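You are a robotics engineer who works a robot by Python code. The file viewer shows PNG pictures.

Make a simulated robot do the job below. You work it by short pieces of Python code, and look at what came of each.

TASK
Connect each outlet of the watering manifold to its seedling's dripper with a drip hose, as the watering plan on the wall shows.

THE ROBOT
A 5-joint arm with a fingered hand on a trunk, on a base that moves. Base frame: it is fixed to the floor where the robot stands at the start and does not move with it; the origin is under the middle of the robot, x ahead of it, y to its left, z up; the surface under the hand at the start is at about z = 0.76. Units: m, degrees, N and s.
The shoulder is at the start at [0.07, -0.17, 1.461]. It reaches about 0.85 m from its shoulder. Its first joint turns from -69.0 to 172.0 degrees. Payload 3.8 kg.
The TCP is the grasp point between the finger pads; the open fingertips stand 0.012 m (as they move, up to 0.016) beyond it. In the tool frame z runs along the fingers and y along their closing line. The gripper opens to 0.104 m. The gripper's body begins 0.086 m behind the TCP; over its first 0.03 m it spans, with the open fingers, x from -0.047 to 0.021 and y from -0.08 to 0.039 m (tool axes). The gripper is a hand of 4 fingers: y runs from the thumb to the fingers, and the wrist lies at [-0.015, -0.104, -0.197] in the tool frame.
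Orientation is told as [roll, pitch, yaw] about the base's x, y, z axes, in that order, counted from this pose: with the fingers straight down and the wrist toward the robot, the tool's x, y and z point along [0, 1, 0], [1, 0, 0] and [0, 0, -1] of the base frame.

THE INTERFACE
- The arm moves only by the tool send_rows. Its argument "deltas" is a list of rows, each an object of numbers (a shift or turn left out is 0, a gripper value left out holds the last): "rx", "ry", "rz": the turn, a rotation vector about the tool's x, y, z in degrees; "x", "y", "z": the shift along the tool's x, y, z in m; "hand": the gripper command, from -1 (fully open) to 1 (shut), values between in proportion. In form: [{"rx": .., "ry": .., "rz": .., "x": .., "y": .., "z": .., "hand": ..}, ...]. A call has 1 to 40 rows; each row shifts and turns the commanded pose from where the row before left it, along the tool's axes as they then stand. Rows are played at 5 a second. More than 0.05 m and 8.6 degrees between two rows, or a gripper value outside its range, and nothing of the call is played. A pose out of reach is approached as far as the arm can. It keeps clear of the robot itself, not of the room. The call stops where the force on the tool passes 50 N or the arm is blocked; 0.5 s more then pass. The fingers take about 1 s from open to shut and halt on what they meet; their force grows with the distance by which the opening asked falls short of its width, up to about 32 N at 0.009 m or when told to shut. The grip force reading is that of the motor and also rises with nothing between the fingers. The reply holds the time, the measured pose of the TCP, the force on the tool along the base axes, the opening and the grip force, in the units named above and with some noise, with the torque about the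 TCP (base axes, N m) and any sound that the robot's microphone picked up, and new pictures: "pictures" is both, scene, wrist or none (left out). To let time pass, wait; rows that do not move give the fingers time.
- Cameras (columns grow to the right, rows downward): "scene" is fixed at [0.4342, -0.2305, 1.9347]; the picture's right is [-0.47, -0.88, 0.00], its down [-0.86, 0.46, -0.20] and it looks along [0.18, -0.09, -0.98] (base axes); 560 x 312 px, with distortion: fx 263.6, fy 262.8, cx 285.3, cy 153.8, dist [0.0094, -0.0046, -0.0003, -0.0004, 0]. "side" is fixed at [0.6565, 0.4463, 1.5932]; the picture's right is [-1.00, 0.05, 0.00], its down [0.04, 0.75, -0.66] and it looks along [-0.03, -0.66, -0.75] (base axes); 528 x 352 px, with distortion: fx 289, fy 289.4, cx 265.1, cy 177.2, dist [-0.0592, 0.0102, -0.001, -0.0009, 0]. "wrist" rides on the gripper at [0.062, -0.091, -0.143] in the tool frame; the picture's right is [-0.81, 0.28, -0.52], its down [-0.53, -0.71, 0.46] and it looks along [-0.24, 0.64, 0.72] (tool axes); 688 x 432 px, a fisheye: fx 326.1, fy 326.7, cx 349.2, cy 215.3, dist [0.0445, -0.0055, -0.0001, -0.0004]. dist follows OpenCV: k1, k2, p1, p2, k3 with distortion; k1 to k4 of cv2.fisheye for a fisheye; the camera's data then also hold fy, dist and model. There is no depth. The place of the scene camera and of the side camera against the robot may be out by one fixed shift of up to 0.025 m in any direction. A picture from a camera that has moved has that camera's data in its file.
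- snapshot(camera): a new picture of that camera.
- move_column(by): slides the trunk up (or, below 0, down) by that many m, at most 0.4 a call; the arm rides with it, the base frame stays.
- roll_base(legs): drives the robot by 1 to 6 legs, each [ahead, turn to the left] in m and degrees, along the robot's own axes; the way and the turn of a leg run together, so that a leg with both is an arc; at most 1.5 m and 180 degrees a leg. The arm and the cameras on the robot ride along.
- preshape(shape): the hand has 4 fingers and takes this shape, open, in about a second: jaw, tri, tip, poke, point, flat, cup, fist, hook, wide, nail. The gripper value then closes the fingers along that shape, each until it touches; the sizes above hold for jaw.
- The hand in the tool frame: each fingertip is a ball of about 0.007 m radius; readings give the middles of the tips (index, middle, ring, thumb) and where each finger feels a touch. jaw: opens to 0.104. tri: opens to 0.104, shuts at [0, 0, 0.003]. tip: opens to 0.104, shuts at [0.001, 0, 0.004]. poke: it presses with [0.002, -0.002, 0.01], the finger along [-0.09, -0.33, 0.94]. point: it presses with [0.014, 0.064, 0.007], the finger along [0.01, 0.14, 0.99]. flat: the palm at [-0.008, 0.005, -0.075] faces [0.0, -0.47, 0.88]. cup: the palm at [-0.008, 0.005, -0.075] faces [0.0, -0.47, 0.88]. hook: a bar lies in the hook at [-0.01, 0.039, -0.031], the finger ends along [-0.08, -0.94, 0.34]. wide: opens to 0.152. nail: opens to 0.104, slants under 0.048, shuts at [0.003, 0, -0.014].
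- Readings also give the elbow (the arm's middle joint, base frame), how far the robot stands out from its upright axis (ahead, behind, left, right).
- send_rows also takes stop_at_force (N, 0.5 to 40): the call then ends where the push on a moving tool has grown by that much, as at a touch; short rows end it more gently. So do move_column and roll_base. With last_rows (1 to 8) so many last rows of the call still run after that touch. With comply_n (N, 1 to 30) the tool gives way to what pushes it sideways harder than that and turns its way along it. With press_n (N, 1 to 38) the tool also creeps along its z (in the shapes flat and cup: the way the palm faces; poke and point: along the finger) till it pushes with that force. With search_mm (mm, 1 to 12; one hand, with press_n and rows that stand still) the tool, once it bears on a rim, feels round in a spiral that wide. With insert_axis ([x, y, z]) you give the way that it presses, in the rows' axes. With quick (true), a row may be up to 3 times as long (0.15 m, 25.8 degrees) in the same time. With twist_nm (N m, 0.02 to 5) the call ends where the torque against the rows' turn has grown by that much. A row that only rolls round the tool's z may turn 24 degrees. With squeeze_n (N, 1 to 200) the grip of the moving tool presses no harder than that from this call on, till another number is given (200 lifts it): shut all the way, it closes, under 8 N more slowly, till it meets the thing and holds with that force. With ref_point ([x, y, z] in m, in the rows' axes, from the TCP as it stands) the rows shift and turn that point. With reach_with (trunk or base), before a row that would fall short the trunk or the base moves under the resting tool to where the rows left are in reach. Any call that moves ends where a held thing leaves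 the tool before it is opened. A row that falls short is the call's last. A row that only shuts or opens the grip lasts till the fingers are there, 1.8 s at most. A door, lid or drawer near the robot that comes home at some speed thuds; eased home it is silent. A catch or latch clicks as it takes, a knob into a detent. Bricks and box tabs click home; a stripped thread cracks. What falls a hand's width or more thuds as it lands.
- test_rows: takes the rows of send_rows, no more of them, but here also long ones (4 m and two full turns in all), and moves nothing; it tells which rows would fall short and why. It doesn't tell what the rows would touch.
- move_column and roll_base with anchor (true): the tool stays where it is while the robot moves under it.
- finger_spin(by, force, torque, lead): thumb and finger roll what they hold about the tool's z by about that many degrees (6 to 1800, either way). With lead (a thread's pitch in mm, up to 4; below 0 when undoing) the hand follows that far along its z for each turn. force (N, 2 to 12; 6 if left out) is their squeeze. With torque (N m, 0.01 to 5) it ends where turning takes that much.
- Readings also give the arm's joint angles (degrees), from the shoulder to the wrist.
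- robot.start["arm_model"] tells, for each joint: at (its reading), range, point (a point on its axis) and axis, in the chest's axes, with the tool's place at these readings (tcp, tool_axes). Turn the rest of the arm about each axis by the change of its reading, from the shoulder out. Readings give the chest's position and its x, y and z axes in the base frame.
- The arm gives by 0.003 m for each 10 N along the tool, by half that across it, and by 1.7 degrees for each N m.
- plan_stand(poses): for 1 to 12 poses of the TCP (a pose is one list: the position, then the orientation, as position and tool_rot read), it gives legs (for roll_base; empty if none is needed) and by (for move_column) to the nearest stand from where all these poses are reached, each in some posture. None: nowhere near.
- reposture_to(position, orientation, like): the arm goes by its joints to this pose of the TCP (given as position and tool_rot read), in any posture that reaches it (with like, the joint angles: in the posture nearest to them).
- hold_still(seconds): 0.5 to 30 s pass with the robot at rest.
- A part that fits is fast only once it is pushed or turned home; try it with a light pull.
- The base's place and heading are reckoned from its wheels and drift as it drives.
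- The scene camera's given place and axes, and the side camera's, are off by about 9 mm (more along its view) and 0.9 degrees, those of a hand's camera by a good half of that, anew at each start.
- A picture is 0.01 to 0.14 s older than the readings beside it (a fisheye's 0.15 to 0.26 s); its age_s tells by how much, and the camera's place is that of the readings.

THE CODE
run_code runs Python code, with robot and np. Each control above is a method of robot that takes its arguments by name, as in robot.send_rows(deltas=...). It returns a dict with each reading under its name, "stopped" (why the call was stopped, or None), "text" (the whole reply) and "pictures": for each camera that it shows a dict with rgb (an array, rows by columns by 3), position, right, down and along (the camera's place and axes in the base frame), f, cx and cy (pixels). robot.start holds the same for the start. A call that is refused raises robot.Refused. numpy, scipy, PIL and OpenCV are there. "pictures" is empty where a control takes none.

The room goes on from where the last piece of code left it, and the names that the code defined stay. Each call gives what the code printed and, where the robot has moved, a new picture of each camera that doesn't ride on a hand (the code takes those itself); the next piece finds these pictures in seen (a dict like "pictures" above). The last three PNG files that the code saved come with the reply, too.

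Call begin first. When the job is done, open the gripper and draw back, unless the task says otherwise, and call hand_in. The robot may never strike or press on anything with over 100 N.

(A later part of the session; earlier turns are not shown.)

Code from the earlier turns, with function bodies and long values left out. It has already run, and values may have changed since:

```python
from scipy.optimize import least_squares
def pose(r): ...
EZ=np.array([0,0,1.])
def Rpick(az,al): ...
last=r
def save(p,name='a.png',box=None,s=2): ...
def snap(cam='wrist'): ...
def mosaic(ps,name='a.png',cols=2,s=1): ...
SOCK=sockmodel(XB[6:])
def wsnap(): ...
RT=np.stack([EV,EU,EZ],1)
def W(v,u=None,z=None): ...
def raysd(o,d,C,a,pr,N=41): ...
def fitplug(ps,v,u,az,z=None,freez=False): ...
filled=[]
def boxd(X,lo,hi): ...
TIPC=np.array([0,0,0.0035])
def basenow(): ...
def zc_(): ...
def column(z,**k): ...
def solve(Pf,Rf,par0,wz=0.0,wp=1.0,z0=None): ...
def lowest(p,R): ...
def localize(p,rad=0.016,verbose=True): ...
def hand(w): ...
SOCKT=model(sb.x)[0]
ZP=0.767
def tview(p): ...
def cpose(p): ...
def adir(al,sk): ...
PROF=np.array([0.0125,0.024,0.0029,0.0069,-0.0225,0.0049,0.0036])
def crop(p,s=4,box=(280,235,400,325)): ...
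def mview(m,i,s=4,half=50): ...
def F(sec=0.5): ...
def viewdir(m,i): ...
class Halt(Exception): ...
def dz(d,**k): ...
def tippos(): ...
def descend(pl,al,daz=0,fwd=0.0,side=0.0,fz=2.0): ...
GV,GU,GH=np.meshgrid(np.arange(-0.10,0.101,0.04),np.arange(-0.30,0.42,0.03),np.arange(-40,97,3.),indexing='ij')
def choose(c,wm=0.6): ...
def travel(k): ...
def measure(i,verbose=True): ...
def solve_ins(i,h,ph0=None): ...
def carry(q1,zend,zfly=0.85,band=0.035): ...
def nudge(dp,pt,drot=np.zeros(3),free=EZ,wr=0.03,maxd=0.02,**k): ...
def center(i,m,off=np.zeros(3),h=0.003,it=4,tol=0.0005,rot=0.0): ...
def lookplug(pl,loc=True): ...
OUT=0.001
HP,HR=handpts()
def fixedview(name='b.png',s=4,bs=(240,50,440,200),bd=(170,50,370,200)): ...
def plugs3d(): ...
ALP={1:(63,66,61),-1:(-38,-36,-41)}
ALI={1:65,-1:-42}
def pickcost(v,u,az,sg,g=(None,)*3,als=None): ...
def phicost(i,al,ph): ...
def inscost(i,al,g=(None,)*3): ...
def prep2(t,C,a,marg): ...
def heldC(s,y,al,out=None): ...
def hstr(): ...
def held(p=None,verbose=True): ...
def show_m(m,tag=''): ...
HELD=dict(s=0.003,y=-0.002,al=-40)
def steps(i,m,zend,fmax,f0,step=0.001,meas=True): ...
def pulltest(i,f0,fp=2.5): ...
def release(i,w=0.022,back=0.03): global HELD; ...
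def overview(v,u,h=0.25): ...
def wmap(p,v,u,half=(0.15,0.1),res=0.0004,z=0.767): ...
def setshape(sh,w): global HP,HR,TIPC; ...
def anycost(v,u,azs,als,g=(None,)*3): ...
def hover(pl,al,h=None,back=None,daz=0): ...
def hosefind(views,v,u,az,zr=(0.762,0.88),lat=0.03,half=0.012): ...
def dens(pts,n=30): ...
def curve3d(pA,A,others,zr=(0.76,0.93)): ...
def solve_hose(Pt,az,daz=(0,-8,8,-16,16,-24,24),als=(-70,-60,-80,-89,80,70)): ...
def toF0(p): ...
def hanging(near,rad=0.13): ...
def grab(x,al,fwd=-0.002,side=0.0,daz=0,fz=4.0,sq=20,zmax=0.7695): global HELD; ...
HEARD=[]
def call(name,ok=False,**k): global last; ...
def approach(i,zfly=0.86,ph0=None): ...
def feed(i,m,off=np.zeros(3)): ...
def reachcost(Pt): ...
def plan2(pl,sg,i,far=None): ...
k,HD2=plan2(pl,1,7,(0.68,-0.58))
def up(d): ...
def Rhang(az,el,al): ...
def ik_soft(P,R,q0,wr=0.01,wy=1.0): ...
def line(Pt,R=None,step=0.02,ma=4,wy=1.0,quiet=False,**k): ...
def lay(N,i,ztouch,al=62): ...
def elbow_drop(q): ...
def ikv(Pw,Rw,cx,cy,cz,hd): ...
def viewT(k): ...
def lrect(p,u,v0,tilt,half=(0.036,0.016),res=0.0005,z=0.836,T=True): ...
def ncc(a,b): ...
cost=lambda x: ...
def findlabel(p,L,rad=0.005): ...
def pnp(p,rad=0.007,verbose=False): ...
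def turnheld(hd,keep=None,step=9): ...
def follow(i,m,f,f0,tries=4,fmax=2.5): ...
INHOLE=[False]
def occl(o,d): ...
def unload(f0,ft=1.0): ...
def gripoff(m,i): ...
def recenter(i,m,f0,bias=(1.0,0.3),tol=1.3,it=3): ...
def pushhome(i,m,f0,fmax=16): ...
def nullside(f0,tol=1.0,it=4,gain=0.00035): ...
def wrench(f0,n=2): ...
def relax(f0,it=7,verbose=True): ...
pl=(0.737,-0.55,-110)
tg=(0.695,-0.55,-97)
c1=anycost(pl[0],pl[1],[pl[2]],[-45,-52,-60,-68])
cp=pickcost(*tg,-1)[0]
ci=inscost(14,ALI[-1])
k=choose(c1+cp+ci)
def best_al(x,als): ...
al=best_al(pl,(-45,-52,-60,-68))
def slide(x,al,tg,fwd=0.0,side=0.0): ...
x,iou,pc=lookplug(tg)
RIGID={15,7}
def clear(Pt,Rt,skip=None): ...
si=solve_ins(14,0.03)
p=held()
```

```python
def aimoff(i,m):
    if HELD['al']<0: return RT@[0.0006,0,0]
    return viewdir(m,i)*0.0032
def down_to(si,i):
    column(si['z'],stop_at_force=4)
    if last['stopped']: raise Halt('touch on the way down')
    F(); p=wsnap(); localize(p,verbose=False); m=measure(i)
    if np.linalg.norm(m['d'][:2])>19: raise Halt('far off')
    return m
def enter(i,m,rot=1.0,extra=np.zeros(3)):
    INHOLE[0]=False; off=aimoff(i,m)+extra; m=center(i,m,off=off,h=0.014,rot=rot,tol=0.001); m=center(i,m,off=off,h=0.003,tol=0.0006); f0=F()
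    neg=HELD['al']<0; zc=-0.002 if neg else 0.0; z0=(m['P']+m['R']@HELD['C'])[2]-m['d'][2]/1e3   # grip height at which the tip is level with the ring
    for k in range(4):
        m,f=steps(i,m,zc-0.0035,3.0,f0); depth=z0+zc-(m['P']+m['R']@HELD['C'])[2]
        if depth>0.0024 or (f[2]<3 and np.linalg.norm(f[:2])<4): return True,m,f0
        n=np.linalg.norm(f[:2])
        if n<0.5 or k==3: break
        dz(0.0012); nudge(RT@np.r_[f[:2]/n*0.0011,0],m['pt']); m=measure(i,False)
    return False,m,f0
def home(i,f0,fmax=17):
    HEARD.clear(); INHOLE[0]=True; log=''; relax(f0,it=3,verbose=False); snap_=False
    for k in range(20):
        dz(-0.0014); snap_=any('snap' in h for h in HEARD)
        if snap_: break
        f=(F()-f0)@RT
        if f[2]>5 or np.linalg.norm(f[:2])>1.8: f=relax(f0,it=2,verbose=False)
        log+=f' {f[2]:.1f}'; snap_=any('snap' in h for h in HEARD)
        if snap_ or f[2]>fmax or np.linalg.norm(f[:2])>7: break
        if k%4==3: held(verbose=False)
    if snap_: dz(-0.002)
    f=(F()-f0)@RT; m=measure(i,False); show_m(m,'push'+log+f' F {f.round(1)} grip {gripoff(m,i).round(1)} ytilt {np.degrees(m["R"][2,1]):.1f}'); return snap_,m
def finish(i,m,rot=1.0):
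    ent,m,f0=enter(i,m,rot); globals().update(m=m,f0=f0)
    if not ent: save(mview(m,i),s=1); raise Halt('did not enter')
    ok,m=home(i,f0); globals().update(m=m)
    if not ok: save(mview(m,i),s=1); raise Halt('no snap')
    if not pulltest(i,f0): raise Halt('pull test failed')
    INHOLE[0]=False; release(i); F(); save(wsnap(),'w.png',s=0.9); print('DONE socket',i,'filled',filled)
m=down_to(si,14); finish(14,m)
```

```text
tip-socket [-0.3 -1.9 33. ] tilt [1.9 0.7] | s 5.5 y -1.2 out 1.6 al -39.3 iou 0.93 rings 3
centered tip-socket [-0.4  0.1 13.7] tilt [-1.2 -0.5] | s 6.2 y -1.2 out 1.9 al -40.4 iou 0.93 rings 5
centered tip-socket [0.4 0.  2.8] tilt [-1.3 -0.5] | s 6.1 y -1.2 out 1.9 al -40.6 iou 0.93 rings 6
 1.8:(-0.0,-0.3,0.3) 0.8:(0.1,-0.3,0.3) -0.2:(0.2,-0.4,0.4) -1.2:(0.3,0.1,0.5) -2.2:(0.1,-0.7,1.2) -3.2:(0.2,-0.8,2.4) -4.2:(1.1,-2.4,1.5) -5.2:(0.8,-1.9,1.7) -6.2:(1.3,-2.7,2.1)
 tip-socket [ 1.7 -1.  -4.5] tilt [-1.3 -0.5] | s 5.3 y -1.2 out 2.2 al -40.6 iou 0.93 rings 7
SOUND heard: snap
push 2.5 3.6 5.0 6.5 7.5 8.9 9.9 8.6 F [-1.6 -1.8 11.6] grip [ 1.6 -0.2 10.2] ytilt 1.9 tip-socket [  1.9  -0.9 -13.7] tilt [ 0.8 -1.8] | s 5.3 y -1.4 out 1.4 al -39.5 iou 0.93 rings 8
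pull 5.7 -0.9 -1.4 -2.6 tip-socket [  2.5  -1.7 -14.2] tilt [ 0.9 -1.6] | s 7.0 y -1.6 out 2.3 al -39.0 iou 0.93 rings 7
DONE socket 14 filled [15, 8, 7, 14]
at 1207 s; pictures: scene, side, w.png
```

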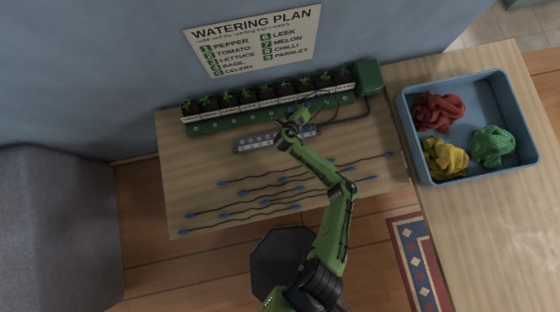

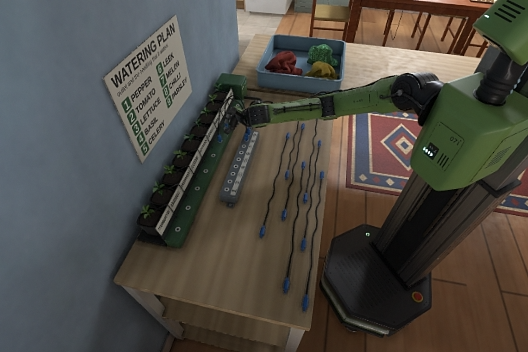

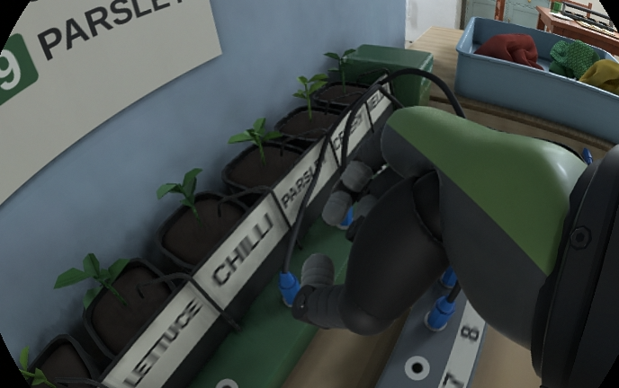

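```python
ALI[1]=68
def rise():
    up(max(0,0.99-lowest(*pose(last))))
def pickup(pl,sg,i,far=None,**kw):
    rise(); k,h2=plan2(pl,sg,i,far); travel(k); globals()['HD2']=h2; al=ALP[sg][0]
    s=hover(pl,al); x,iou,pc=lookplug(pl); globals()['x']=x; save(pc,'w.png',s=0.7)
    if iou<0.78: raise Halt('plug fit poor')
    grab(x,al,**kw)
def toins(i,zfly=0.87,h=0.035,ph0=None):
    if abs(HD2-basenow()[2])>2.5:
        up(max(0,zfly+0.03-tippos()[2])); call('roll_base',legs=[[0,float(HD2-basenow()[2])]],stop_at_force=15); print('turned; at',tippos().round(3))
    H0=dict(HELD)
    if HELD['al']>0: al=min(max(HELD['al']+4,66),70); HELD.update(al=al,C=heldC(HELD['s'],HELD['y'],al))
    try: si=solve_ins(i,h,ph0)
    finally: HELD.update(H0)
    carry(si['q'],si['z']+max(0,zfly-0.796-h-0.02),zfly=zfly); F(0.8); p=held(); save(p,'w.png',s=0.8); return si
pickup((0.628,0.142,90),1,6,sq=28)
```

```text
clear [(-50, 11), (-40, 11), (-30, 11), (-20, 10), (-10, 10), (0, 10), (10, 8), (20, 3), (30, -3), (40, -10), (50, -14)] min 0.02 0.03 same 0.12 two 0.08
stand 0.02 -0.18 80 cost 0.21 0.40
base [ 0.0203 -0.18   80.7235]
plug [ 0.6274  0.1433 89.8516] iou 0.96 rings 11
al 63.0 err (array([ 0.1, -1. , -0.9]), array([0.9, 0.1, 0.1])) tip z 0.7681 F [ 1.8 -0.   5.9] touch [[-0.0035, 0.0212, -0.0074], None, None, [-0.0018, -0.021, -0.0073]]
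tips [0.0029, 0.0084, -0.0126] [0.0033, -0.0135, -0.0148] touch [[0.0029, 0.0046, -0.0146], None, None, [0.0023, -0.008, -0.0145]]
held s 3.0 y -2.2 out 1.0 al 59.8 iou 0.93
at 1245 s; pictures: scene, side, w.png, a.png
```

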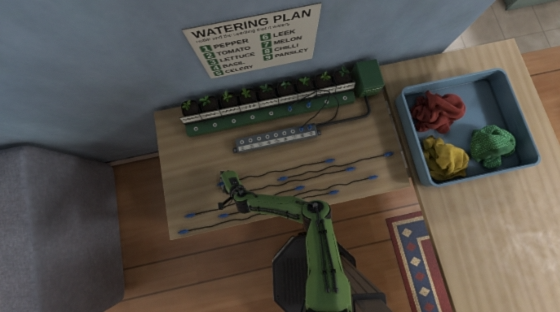

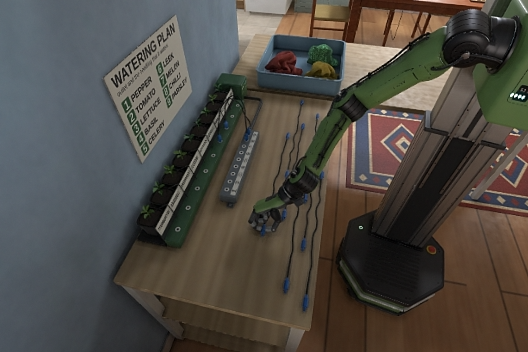

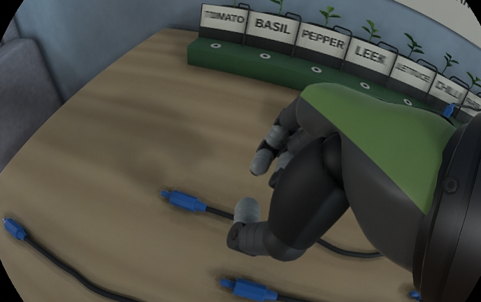

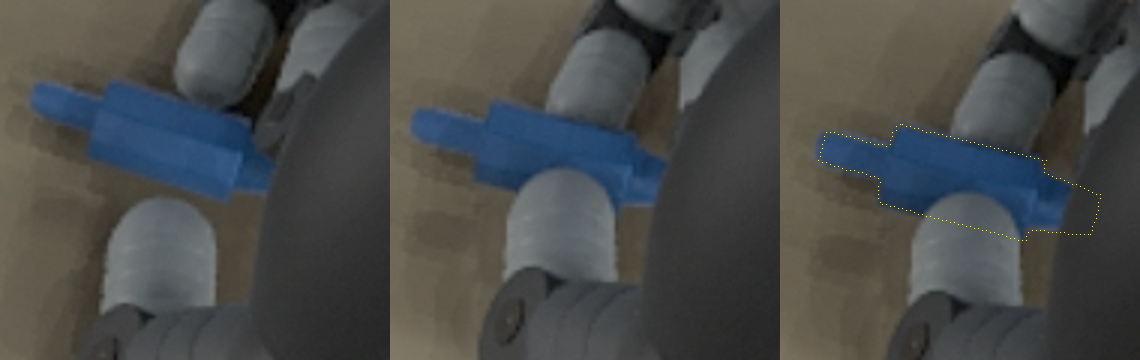

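```python
si=toins(6); m=down_to(si,6); fixedview(s=3,bd=(170,60,370,220),bs=(220,60,420,220))
```

```text
ins {'c': np.float64(0.303), 'q': array([-33.615,  62.847,  69.076, -74.724,  53.468]), 'z': np.float64(1.284), 'ph': np.float64(-30.0), 'hard': np.float64(0.013), 'soft': np.float64(0.027)}
held s 3.0 y -2.9 out 1.0 al 65.9 iou 0.91
 tip-socket [-4.3 -6.3 34.7] tilt [ 0.7 -1.6] | s 3.8 y -4.0 out 1.0 al 64.7 iou 0.87 rings 7
at 1262 s; pictures: scene, side, w.png, b.png
```

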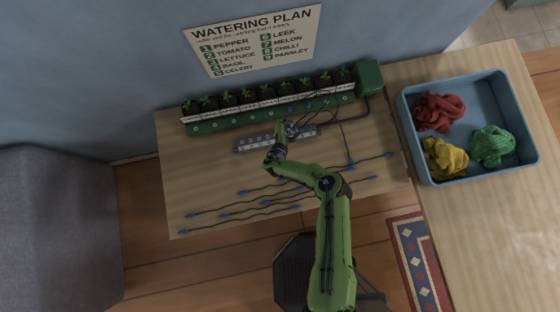

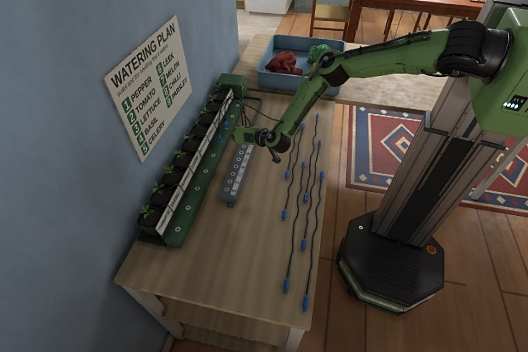

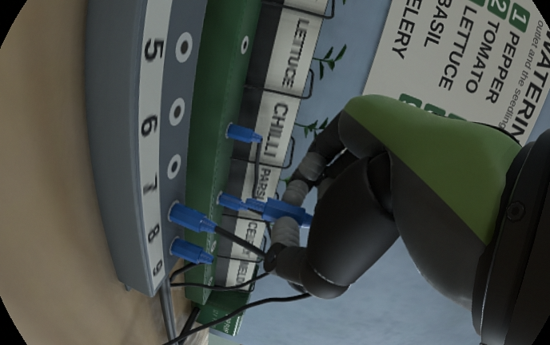

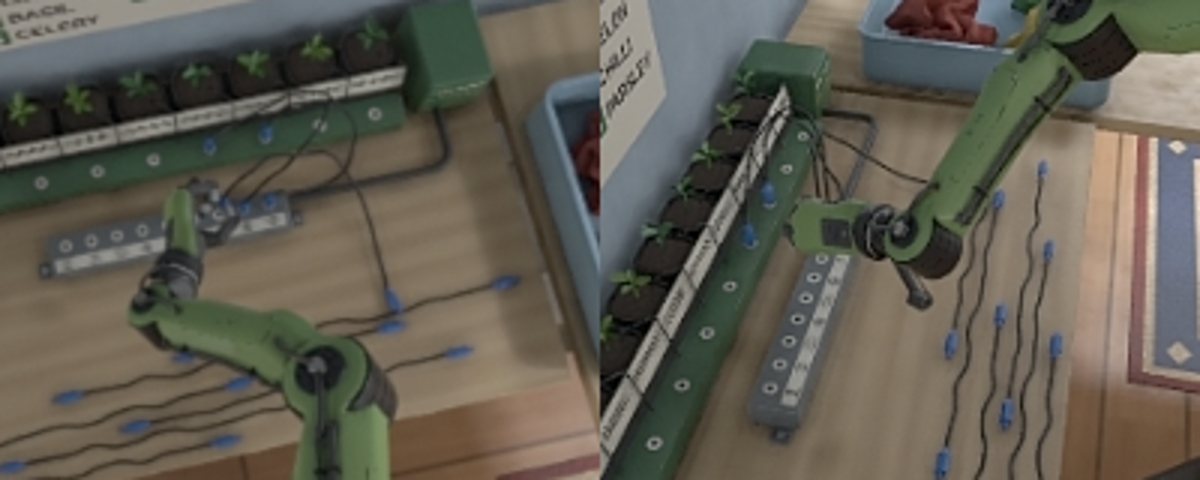

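```python
def fithand3(p,H):
    t=tview(p); neg=H['al']<0; ft=last['fingertips']; ym=(ft[0][1]+ft[3][1])/2*0.5-0.0008
    x=np.array([H['s']*1e3,(H.get('out',OUT) if neg else H['y'])*1e3,H['al'],0.]); P,R=cpose(p)
    others=[(R.T@(SOCK[i]+[0,0,0.0125]-P),-R.T@EZ) for i in filled if np.linalg.norm(SOCK[i]-P)<0.45]
    CC=lambda y:heldC(y[0]/1e3,ym,y[2],y[1]/1e3) if neg else heldC(y[0]/1e3,y[1]/1e3,y[2])
    for marg,soft in ((0.008,2.0),(0.005,1.0),(0.0025,0.6)):
        D=prep2(t,CC(x),adir(x[2],0),marg); keep=np.ones(len(D[1]),bool)
        for C_,a_ in others: keep&=~((raysd(D[0],D[1],C_,a_,PROF*[1,.55,1,1,1,1,1],15)<0.0035)&(D[2]>0.05))
        D[1],D[2]=D[1][keep],D[2][keep]; occ=occl(D[0],D[1])
        if D[2].sum()<100: raise Halt('plug not seen in the hand')
        def mod(y): return 1/(1+np.exp(np.clip(raysd(D[0],D[1],CC(y),adir(y[2],0),PROF+np.array([0,y[3],y[3],y[3],-y[3],y[3],y[3]])/1e3,51)/(soft*D[3]),-30,30)))
        def f(y):
            y=y-100; m=mod(y); return np.r_[(m-D[2])*np.where(occ&(m>D[2]),0,1)/0.5,(y[3]-0.3)/0.15,(y[0]-H['s']*1e3)/1.0,(y[2]-H['al'])/4]
        s=least_squares(f,x+100,diff_step=3e-4,max_nfev=15); x=s.x-100
    m=mod(x); iou=np.minimum(m,D[2]).sum()/np.maximum(np.where(occ,D[2],m),D[2]).sum()
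    return dict(s=x[0]/1e3,y=ym if neg else x[1]/1e3,out=x[1]/1e3 if neg else OUT,al=x[2],C=CC(x),iou=iou,dr=x[3])
HELD.update(y=-0.0022,s=0.003); m=measure(6); out=[mview(m,6)]
m=center(6,m,off=aimoff(6,m),h=0.012,rot=0.0,tol=0.001); out.append(mview(m,6)); mosaic(out)
```

```text
tip-socket [-3.1 -5.1 35.2] tilt [ 0.2 -0.3] | s 3.3 y -2.5 out 1.0 al 66.1 iou 0.94 rings 7
centered tip-socket [ 1.7 -1.  12.5] tilt [-0.4  0.9] | s 3.2 y -2.6 out 1.0 al 67.2 iou 0.93 rings 5
at 1266 s; pictures: scene, side, a.png
```

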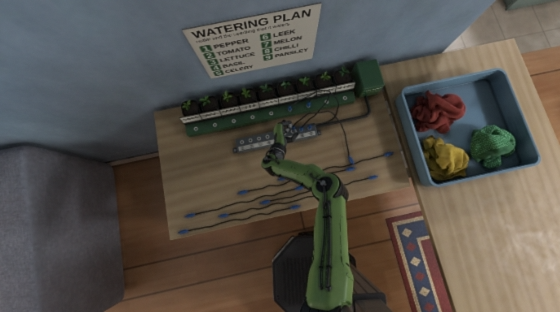

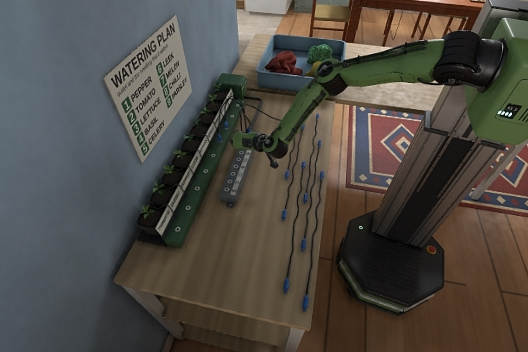

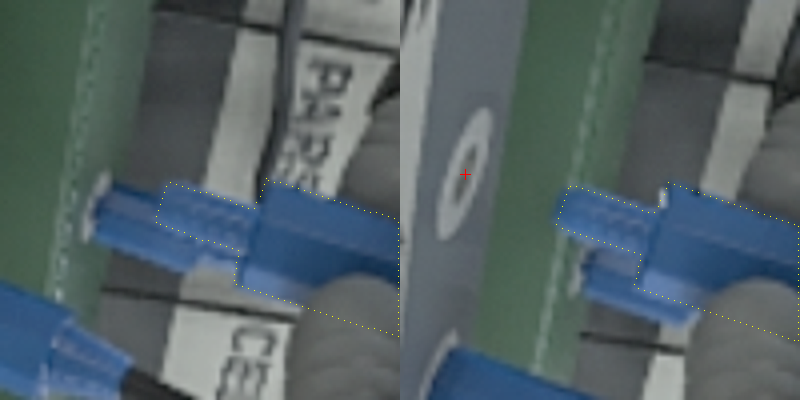

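```python
import inspect
finish(6,m,rot=0.0)
```

```text
centered tip-socket [ 3.2 -1.9 13.7] tilt [-0.3  1. ] | s 3.1 y -2.4 out 1.0 al 67.4 iou 0.93 rings 5
centered tip-socket [ 2.1 -3.1  3.3] tilt [-0.8  1.3] | s 3.2 y -2.7 out 1.0 al 67.5 iou 0.92 rings 5
 2.3:(0.2,0.2,0.4) 1.3:(0.3,0.3,-0.0) 0.3:(0.2,-0.1,0.4) -0.7:(0.6,0.4,0.7) -1.7:(0.3,0.5,1.3) -2.7:(0.5,0.5,1.8) -3.7:(-0.4,0.2,2.5)
 tip-socket [ 1.8 -1.3 -2.7] tilt [-1.2  2.9] | s 2.6 y -2.6 out 1.0 al 69.2 iou 0.88 rings 3
SOUND heard: snap
push 3.5 4.9 6.5 9.8 11.7 12.6 14.3 9.0 F [-1.1 -0.9 13.6] grip [ 3.6 -1.5 12.4] ytilt 1.0 tip-socket [  3.9  -1.3 -11.6] tilt [0.9 0.6] | s 2.0 y -1.2 out 1.0 al 66.1 iou 0.92 rings 1
pull 5.4 -3.1 tip-socket [  2.9   0.3 -11.5] tilt [-1.2  5.8] | s 4.3 y -1.2 out 1.0 al 72.0 iou 0.93 rings 1
DONE socket 6 filled [15, 8, 7, 14, 6]
at 1321 s; pictures: scene, side, w.png
```

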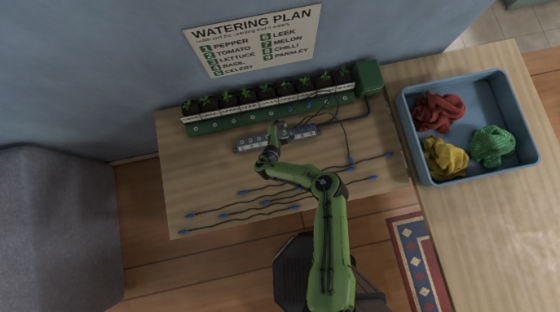

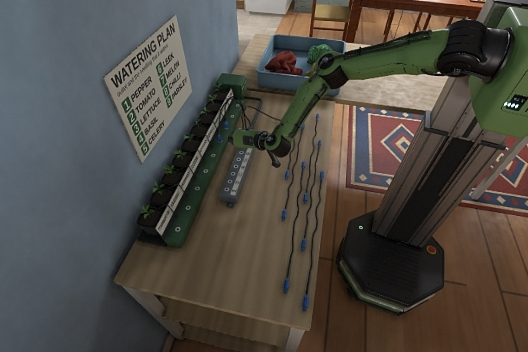

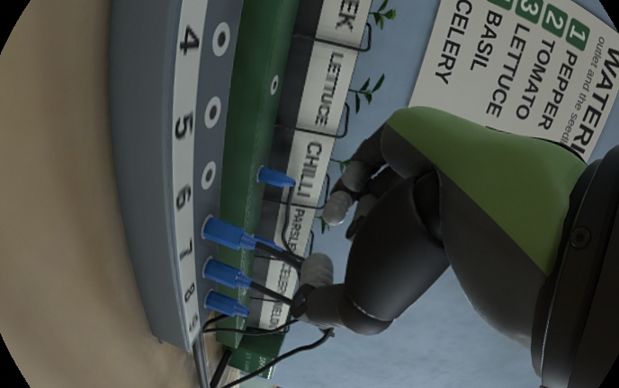

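```python
rise(); print(basenow(), tippos())
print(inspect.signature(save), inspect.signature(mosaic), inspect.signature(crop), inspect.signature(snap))
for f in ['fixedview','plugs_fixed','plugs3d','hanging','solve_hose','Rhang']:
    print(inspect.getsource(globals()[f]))
```

```text
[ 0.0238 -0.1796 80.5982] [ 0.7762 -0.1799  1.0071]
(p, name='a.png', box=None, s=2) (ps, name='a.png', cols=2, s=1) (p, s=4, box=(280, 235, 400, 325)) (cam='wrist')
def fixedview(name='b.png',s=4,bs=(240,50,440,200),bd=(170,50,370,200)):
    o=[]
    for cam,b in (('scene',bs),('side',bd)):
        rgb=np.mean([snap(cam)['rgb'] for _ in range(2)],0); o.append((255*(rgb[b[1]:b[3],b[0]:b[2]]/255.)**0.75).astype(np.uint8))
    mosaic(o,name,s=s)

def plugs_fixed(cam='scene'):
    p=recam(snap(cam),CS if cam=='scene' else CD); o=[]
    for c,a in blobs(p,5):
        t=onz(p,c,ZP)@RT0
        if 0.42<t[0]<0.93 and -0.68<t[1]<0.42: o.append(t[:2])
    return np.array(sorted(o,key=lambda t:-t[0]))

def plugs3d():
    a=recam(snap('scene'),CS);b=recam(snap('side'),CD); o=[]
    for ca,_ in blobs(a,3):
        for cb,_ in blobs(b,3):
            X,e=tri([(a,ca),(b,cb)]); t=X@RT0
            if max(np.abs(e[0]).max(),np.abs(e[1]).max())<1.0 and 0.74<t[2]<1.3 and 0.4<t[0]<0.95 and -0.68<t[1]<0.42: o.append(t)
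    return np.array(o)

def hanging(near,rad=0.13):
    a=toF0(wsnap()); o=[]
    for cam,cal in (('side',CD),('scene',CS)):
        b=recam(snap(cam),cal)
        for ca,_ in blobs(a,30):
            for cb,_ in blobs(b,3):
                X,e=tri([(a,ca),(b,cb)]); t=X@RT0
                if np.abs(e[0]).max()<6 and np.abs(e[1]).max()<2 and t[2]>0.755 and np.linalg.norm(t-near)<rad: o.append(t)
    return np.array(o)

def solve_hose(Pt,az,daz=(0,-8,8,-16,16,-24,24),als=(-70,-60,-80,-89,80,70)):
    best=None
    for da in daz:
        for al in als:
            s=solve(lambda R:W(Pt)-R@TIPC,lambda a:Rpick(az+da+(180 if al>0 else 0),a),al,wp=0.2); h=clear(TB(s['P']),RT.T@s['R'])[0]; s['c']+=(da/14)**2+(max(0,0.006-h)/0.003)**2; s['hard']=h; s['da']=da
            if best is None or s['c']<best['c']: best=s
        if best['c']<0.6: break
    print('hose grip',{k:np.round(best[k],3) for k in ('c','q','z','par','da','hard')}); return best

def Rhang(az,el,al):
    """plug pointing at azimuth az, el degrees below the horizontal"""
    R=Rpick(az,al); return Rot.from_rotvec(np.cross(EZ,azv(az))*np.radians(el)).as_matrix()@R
at 1323 s; pictures: scene, side
```

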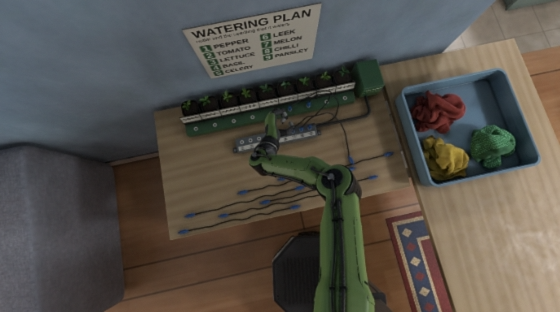

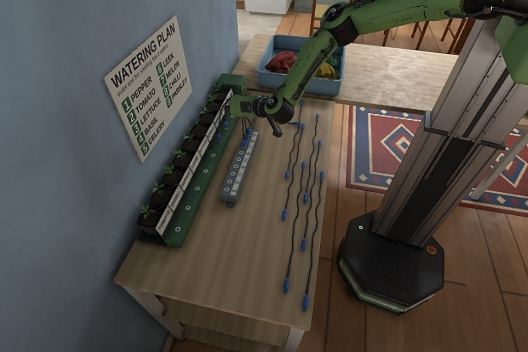

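```python
p=overview(0.64,-0.44,h=0.22); save(p,'w.png',s=1); save(wmap(p,0.64,-0.44,half=(0.2,0.14),res=0.0005),'a.png',s=1); print(basenow(),tippos())
```

```text
[ 0.0207 -0.1793 80.6275] [ 0.6346 -0.4155  0.9195]
at 1327 s; pictures: scene, side, w.png, a.png
```

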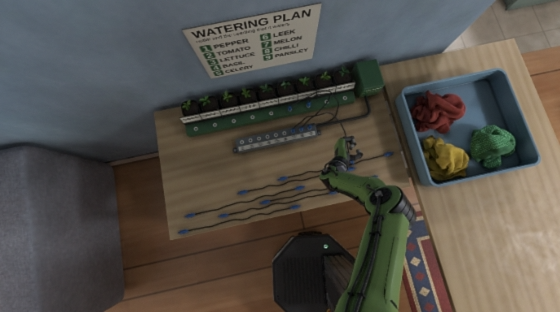

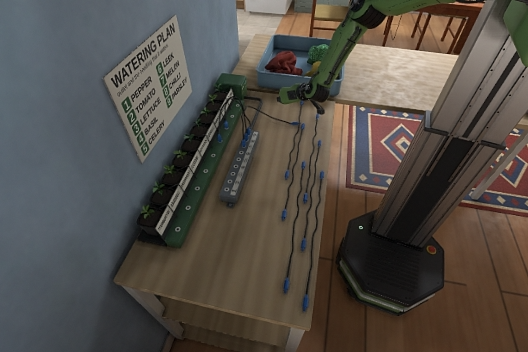

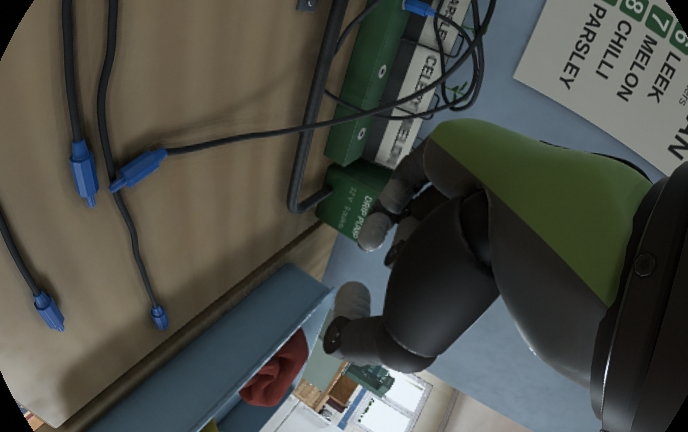

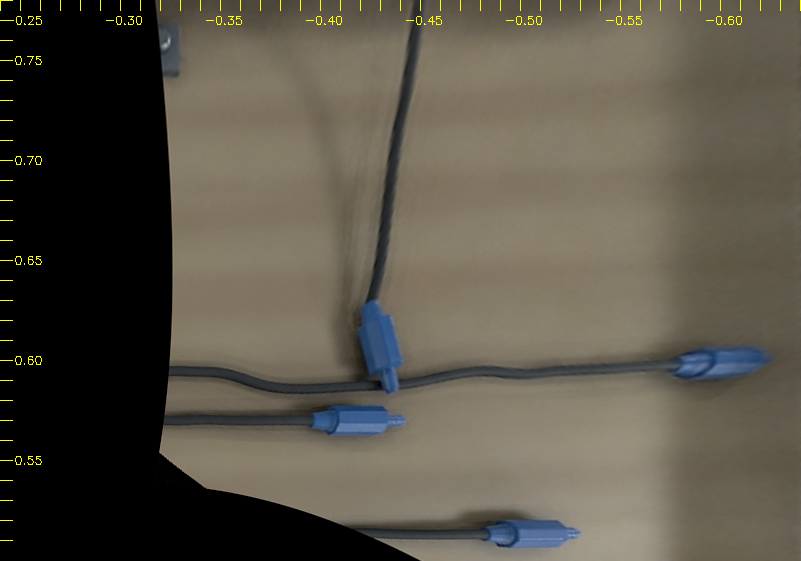

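```python
x,e=fitplug([p],0.61,-0.429,-168,freez=True); print(x,e)
for az in (-168,-150,-135,-120,-105):
    print(az,[(al,float(anycost(0.63,-0.46,[az],[al]).min().round(2))) for al in (-35,-41,-50,-60,-70,-80,80,70,60,50)])
for al in (-35,-41,-50,-60,-70,-80,70,60,50):
    try: print(al, inscost(17,al).min().round(2), [(int(ph),round(phicost(17,al,ph)[3]*1e3)) for ph in range(-50,51,10)])
    except Halt as e: print(al,e)
```

```text
[   0.6052   -0.4266 -168.0851    0.7713    3.5603] 0.09683338208959558
-168 [(-35, inf), (-41, inf), (-50, 2.4), (-60, 0.75), (-70, 0.04), (-80, 0.03), (80, inf), (70, inf), (60, inf), (50, inf)]
-150 [(-35, 0.83), (-41, 0.46), (-50, 0.09), (-60, 0.02), (-70, 0.03), (-80, 0.03), (80, inf), (70, inf), (60, inf), (50, inf)]
-135 [(-35, 0.02), (-41, 0.02), (-50, 0.02), (-60, 0.02), (-70, 0.02), (-80, 0.03), (80, inf), (70, inf), (60, inf), (50, inf)]
-120 [(-35, 0.02), (-41, 0.02), (-50, 0.02), (-60, 0.02), (-70, 0.03), (-80, 0.03), (80, inf), (70, inf), (60, inf), (50, inf)]
-105 [(-35, 0.02), (-41, 0.02), (-50, 0.02), (-60, 0.02), (-70, 0.02), (-80, 0.03), (80, inf), (70, inf), (60, inf), (50, inf)]
-35 0.14 [(-50, 7), (-40, 6), (-30, 8), (-20, 4), (-10, -3), (0, -8), (10, -10), (20, -14), (30, -23), (40, -24), (50, -30)]
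-41 0.13 [(-50, 8), (-40, 6), (-30, 6), (-20, 7), (-10, 1), (0, -5), (10, -10), (20, -12), (30, -20), (40, -29), (50, -30)]
-50 0.34 [(-50, 11), (-40, 6), (-30, 5), (-20, 2), (-10, 1), (0, 0), (10, -7), (20, -12), (30, -16), (40, -26), (50, -32)]
-60 0.29 [(-50, 7), (-40, 7), (-30, 5), (-20, 1), (-10, -6), (0, -6), (10, -6), (20, -10), (30, -15), (40, -22), (50, -34)]
-70 1.74 [(-50, 4), (-40, 4), (-30, 4), (-20, -1), (-10, -7), (0, -11), (10, -12), (20, -12), (30, -16), (40, -19), (50, -30)]
-80 no clear yaw
70 0.05 [(-50, -23), (-40, -18), (-30, -12), (-20, -5), (-10, 1), (0, 5), (10, 10), (20, 10), (30, 10), (40, 10), (50, 6)]
60 0.05 [(-50, -22), (-40, -20), (-30, -14), (-20, -7), (-10, 0), (0, 4), (10, 9), (20, 10), (30, 10), (40, 10), (50, 7)]
50 0.05 [(-50, -21), (-40, -18), (-30, -16), (-20, -10), (-10, -3), (0, 3), (10, 8), (20, 11), (30, 11), (40, 11), (50, 8)]
at 1327 s; pictures: none, as the robot has not moved
```

```python
print(ALI)
ALP0=dict(ALP); ALI0=dict(ALI)
for al in (-50,-52,-55,-58,-60): print(al, pickcost(0.607,-0.427,-166,-1,als=(al,))[0].min().round(2))
ALP[-1]=(-55,-58); ALI[-1]=-56
pl=(0.607,-0.427,-166)
rise(); k,h2=plan2(pl,-1,17); print(GV[k],GU[k],GH[k],h2)
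```

```text
{1: 68, -1: -44}
-50 1.37
-52 1.17
-55 0.78
-58 0.45
-60 0.3
clear [(-50, 9), (-40, 8), (-30, 5), (-20, 1), (-10, -3), (0, -3), (10, -5), (20, -10), (30, -14), (40, -24), (50, -35)] min 0.78 0.31 same 1.23 two 1.22
stand 0.10 -0.00 29 cost 1.25 2.85
second heading 29.0
0.1 -2.7755575615628914e-16 29.0 29.0
at 1328 s; pictures: scene, side
```

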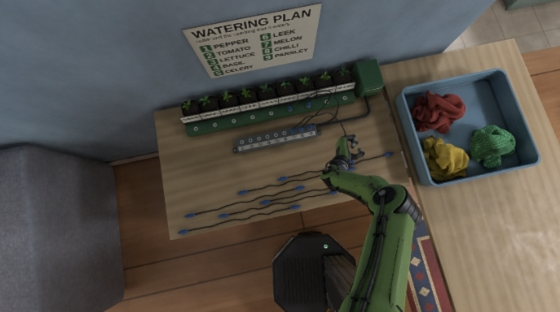

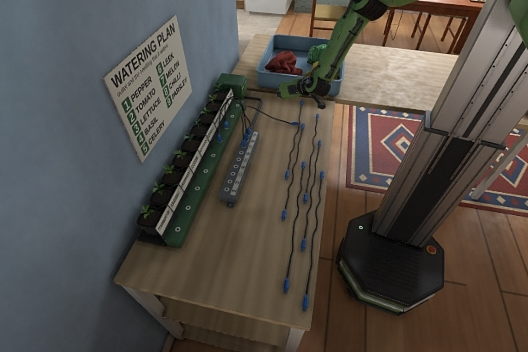

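```python
pl2=(0.607,-0.427,-158)
k,h2=plan2(pl2,-1,17); travel(k); HD2=h2
s=hover(pl2,-55); print({k_:np.round(s[k_],3) for k_ in ('c','q','z','par')})
x,iou,pc=lookplug(pl); save(pc,'w.png',s=1); x2,e=fitplug([pc,p],*x[:3],freez=True); print(x2,e)
save(wmap(pc,0.62,-0.43,half=(0.1,0.07),res=0.0003),'a.png',s=1)
```

```text
clear [(-50, 9), (-40, 8), (-30, 5), (-20, 1), (-10, -3), (0, -3), (10, -5), (20, -10), (30, -14), (40, -24), (50, -35)] min 0.15 0.31 same 0.48 two 0.48
stand 0.10 -0.00 29 cost 0.93 1.67
WARN cannot raise enough 1.496076871460665
base [ 0.1021 -0.002  28.4275]
{'c': np.float64(1.62), 'q': array([  8.678,  42.531,  55.518, -90.54 ,  68.879]), 'z': np.float64(1.388), 'par': np.float64(-59.0)}
loc: no rings
plug [   0.606    -0.4266 -167.1365] iou 0.90 rings 0
[   0.6042   -0.4235 -176.1306    0.7748   14.0366] 0.19842058483513236
at 1347 s; pictures: scene, side, w.png, a.png
```

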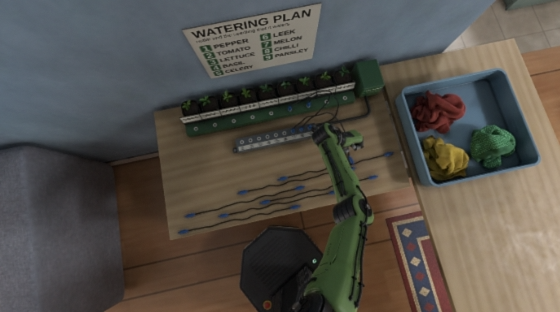

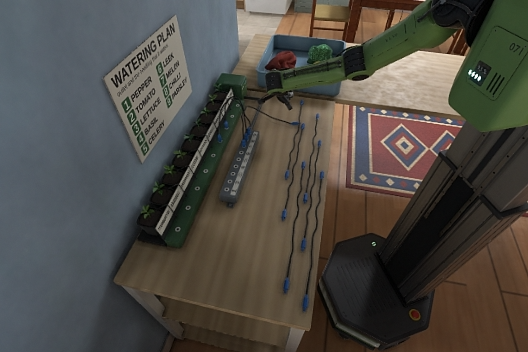

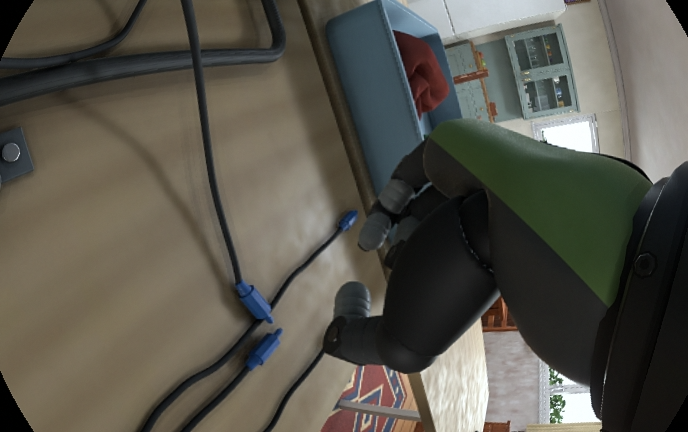

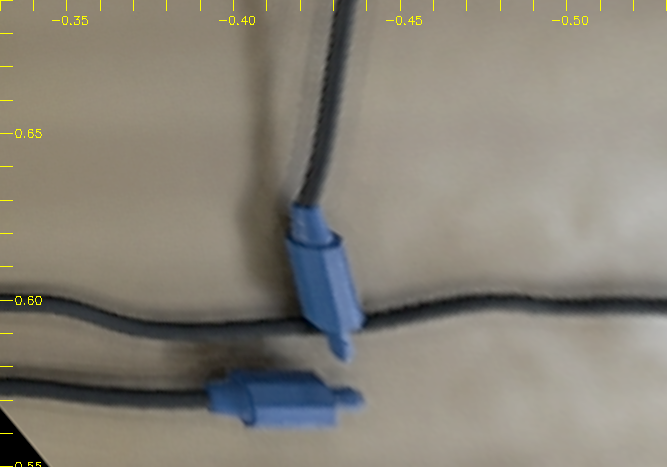

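```python
pA=pc
s=hover(pl2,-57,h=0.045,back=0.0); print({k_:np.round(s[k_],3) for k_ in ('c','q','z','par')})
F(); pB=wsnap(); save(pB,'w.png',s=1); 
x2,e=fitplug([pA,pB],0.607,-0.426,-170,z=0.772,freez=True); print(x2,e)
x3,e=fitplug([pB],0.607,-0.426,-170,z=0.772,freez=True); print(x3,e)
save(wmap(pB,0.62,-0.43,half=(0.1,0.07),res=0.0003),'a.png',s=1)
```

```text
{'c': np.float64(0.25), 'q': array([  4.328,  40.367,  50.888, -82.712,  72.542]), 'z': np.float64(1.372), 'par': np.float64(-59.0)}
[   0.6107   -0.4078 -203.0174    0.7865   22.8771] 0.33784827851470867
[   0.6501   -0.3532 -209.8237    0.8443  -11.4358] 0.21471234125334374
at 1349 s; pictures: scene, side, w.png, a.png
```

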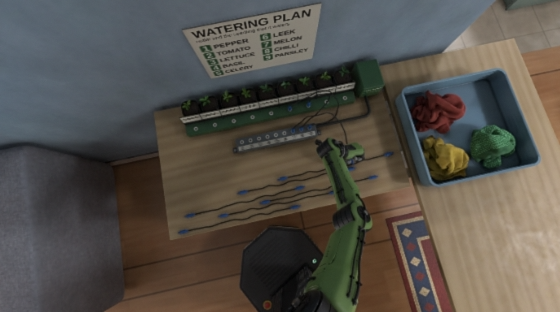

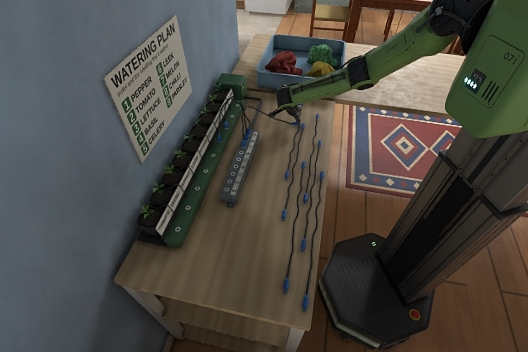

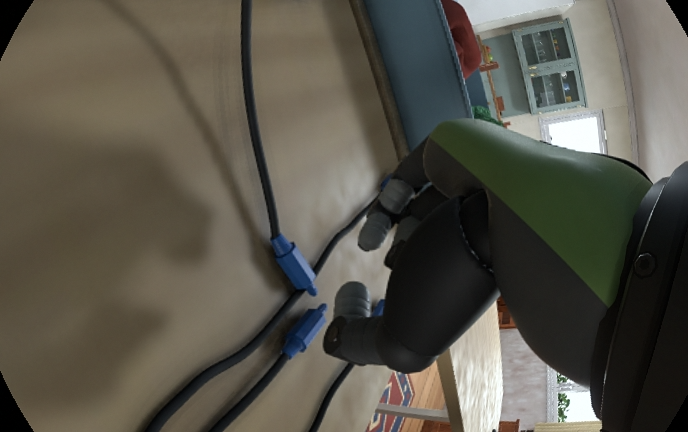

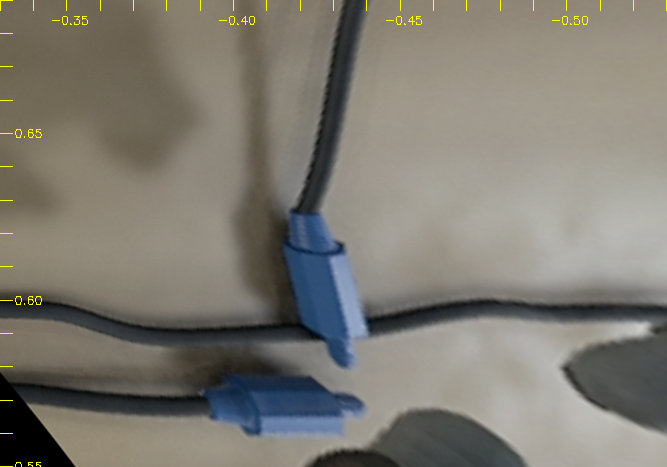

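```python
x,e=fitplug([pB],0.606,-0.426,-168,z=0.7705); print(x,e)
xa,e=fitplug([pA],0.606,-0.426,-168,z=0.7705); print(xa,e)
for da in (0,3,6,9):
    s=solve(lambda R:W(x[0]+0.004,x[1],ZP+0.002)-R@TIPC,lambda a:Rpick(x[2]+da,a),-57); print(da,{k_:np.round(s[k_],3) for k_ in ('c','q','z','par')})
```

```text
[   0.6059   -0.423  -166.6443    0.7705    0.    ] 0.1843881238489629
[   0.6079   -0.4241 -166.9994    0.7705    0.    ] 0.14383202588936483
0 {'c': np.float64(0.735), 'q': array([ 10.923,  40.071,  43.555, -86.711,  74.636]), 'z': np.float64(1.32), 'par': np.float64(-58.0)}
3 {'c': np.float64(0.495), 'q': array([  8.639,  40.243,  46.885, -86.389,  73.595]), 'z': np.float64(1.32), 'par': np.float64(-58.0)}
6 {'c': np.float64(0.606), 'q': array([  6.497,  40.427,  49.917, -85.862,  72.544]), 'z': np.float64(1.32), 'par': np.float64(-58.0)}
9 {'c': np.float64(0.359), 'q': array([  4.254,  41.156,  54.133, -87.184,  70.715]), 'z': np.float64(1.312), 'par': np.float64(-57.0)}
at 1349 s; pictures: none, as the robot has not moved
```

```python
x=np.array([0.6068,-0.4235,-166.8,0.7705,0]); 
grab(x,-57,fwd=-0.004,daz=2,sq=20)
```

```text
al -57.0 err (array([ 1.4,  2.6, -0.3]), array([-0.1, -0.1, -0.1])) tip z 0.7687 F [-0.2  0.8  5.4] touch [[0.0059, 0.0151, -0.0072], None, None, [0.0083, -0.0134, -0.0081]]
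tips [0.0053, 0.0109, -0.0142] [0.0027, -0.0134, -0.0145] touch [[0.002, 0.0062, -0.0104], None, None, [0.0006, -0.0069, -0.0113]]
held s 10.4 y -1.4 out 1.6 al -54.5 iou 0.86
at 1367 s; pictures: scene, side, a.png
```

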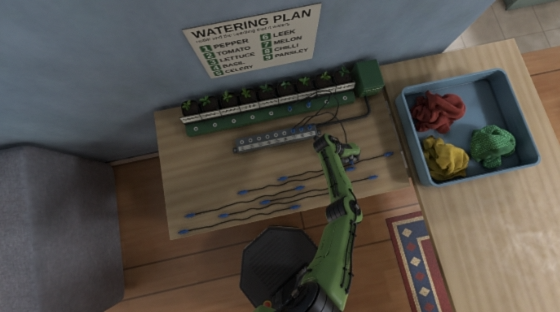

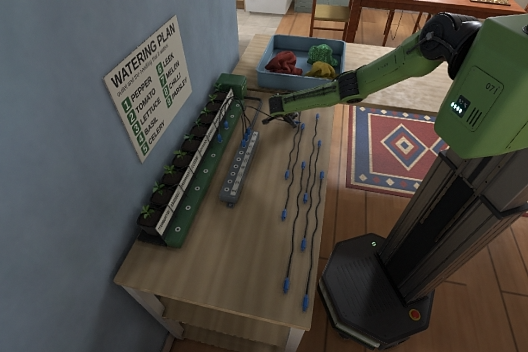

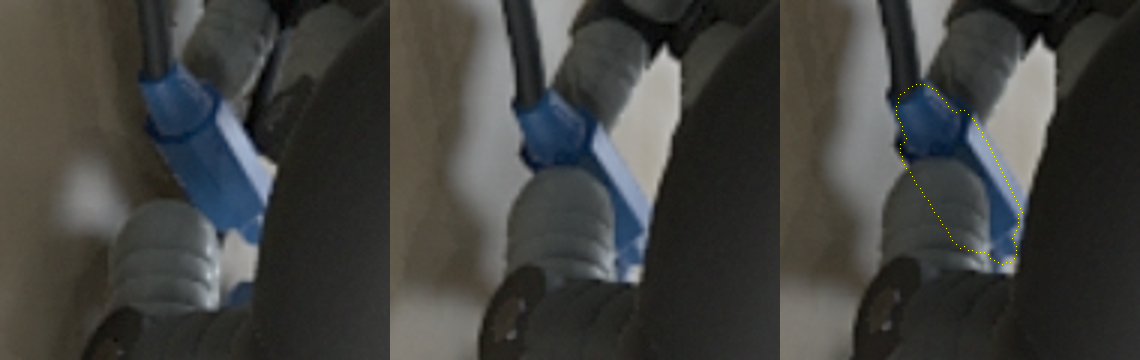

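```python
print(PROF)
for az in (-135,-125,-115):
    s=solve(lambda R:W(0.66,-0.49,0.775)-R@TIPC,lambda a:Rpick(az,a),-57,wz=0.5); print(az,{k_:np.round(s[k_],3) for k_ in ('c','q','z','par')})
print(zc_())
line([0.64,-0.45,tippos()[2]],Rpick(-150,-57),step=0.008,ma=2.5,stop_at_force=5)
line([0.66,-0.49,tippos()[2]],Rpick(-125,-57),step=0.008,ma=2.5,stop_at_force=5)
p=held(); save(p,'w.png',s=1)
```

```text
[ 0.0125  0.024   0.0029  0.0069 -0.0225  0.0049  0.0036]
-135 {'c': np.float64(0.43), 'q': array([  2.395,  47.333,  49.965, -66.45 ,  53.452]), 'z': np.float64(1.296), 'par': np.float64(-56.0)}
-125 {'c': np.float64(0.195), 'q': array([ -3.009,  47.451,  52.664, -57.507,  51.291]), 'z': np.float64(1.312), 'par': np.float64(-57.0)}
-115 {'c': np.float64(0.128), 'q': array([ -8.943,  48.862,  57.463, -51.556,  48.467]), 'z': np.float64(1.312), 'par': np.float64(-56.0)}
1.3162
at [ 0.641 -0.45   0.778] q [  7.  43.  47. -77.  63.] ang err 2
at [ 0.659 -0.491  0.776] q [ -3.  47.  52. -57.  51.] ang err 0
held s 8.4 y -1.3 out 2.3 al -55.8 iou 0.94
at 1372 s; pictures: scene, side, w.png
```

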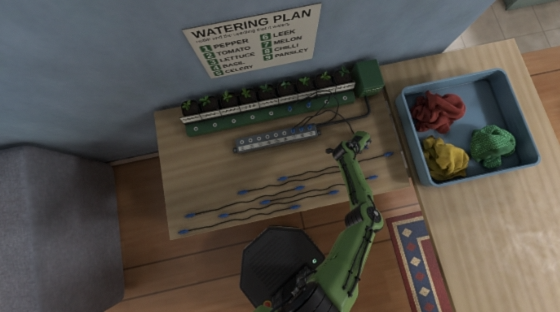

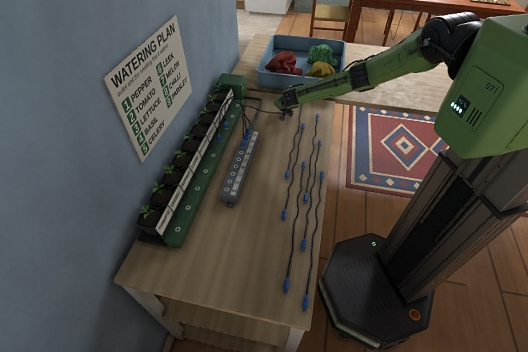

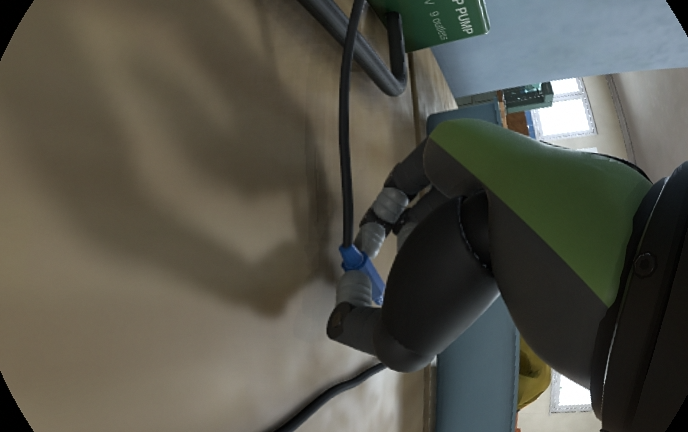

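```python
f0=F()
for k in range(12):
    dz(-0.0015); f=F()-f0
    if f[2]>2: break
print(tippos(),f)
call('send_rows',deltas=[{'hand':hand(0.024)},{},{}]); HELD={}
dz(0.05); ALP=dict(ALP0); ALI=dict(ALI0)
pl=(0.655,-0.497,-128)
x,iou,pc=lookplug(pl); save(pc,'w.png',s=1); save(wmap(pc,0.66,-0.49,half=(0.1,0.07),res=0.0003),'a.png',s=1)
```

```text
[ 0.6585 -0.4922  0.7703] [-1.62 -0.48  5.52]
loc: no rings
plug [   0.6401   -0.5221 -105.8103] iou 0.89 rings 0
at 1386 s; pictures: scene, side, w.png, a.png
```

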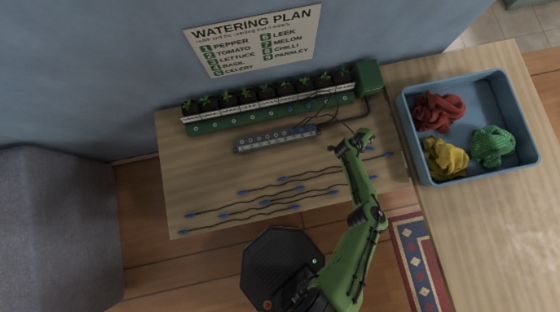

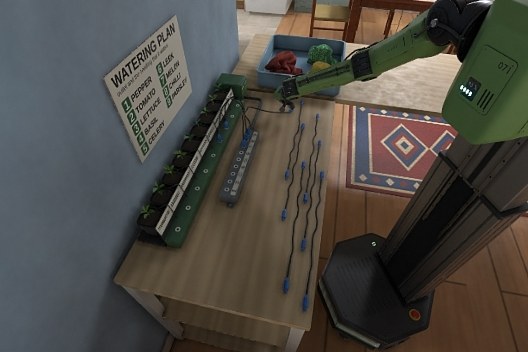

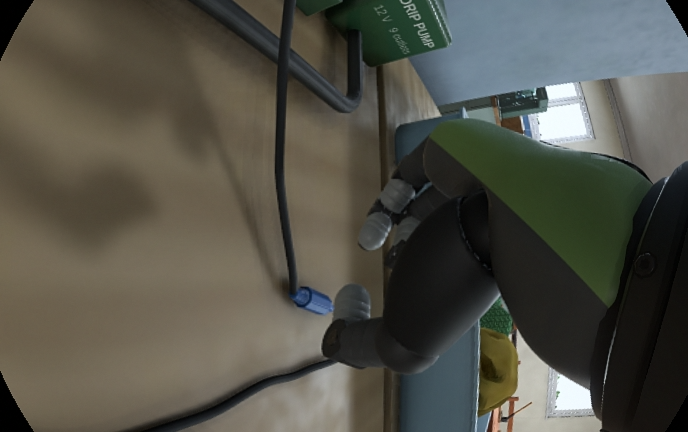

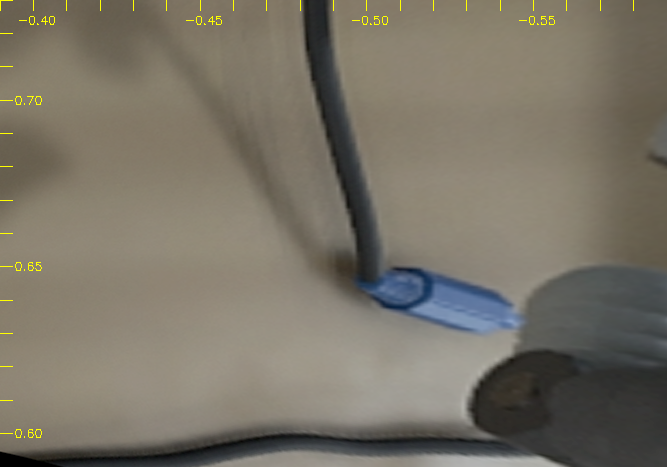

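```python
RIGID.add(6)
pl=tuple(x[:3]); ALP[-1]=(-48,-46,-51); ALI[-1]=-50
g=None
cp=pickcost(*pl,-1)[0]; ci=inscost(17,-50); b=basenow()
kk=np.unravel_index((np.abs(GV-b[0])+np.abs(GU-b[1])+np.abs(GH-b[2])*0.01).argmin(),GV.shape); print('here',cp[kk],ci[kk])
rise(); k,h2=plan2(pl,-1,17); travel(k); HD2=h2
s=hover(pl,-48); x,iou,pc=lookplug(pl); save(pc,'w.png',s=1)
```

```text
here 0.02665123160935274 0.36529765263978686
clear [(-50, 11), (-40, 6), (-30, 5), (-20, 2), (-10, 1), (0, 0), (10, -7), (20, -12), (30, -16), (40, -26), (50, -32)] min 0.02 0.34 same 0.36 two 0.36
stand 0.10 -0.03 29 cost 0.36 0.39
base [ 0.1021 -0.029  28.7275]
loc: no rings
plug [   0.6394   -0.5205 -106.0872] iou 0.92 rings 0
at 1406 s; pictures: scene, side, w.png
```

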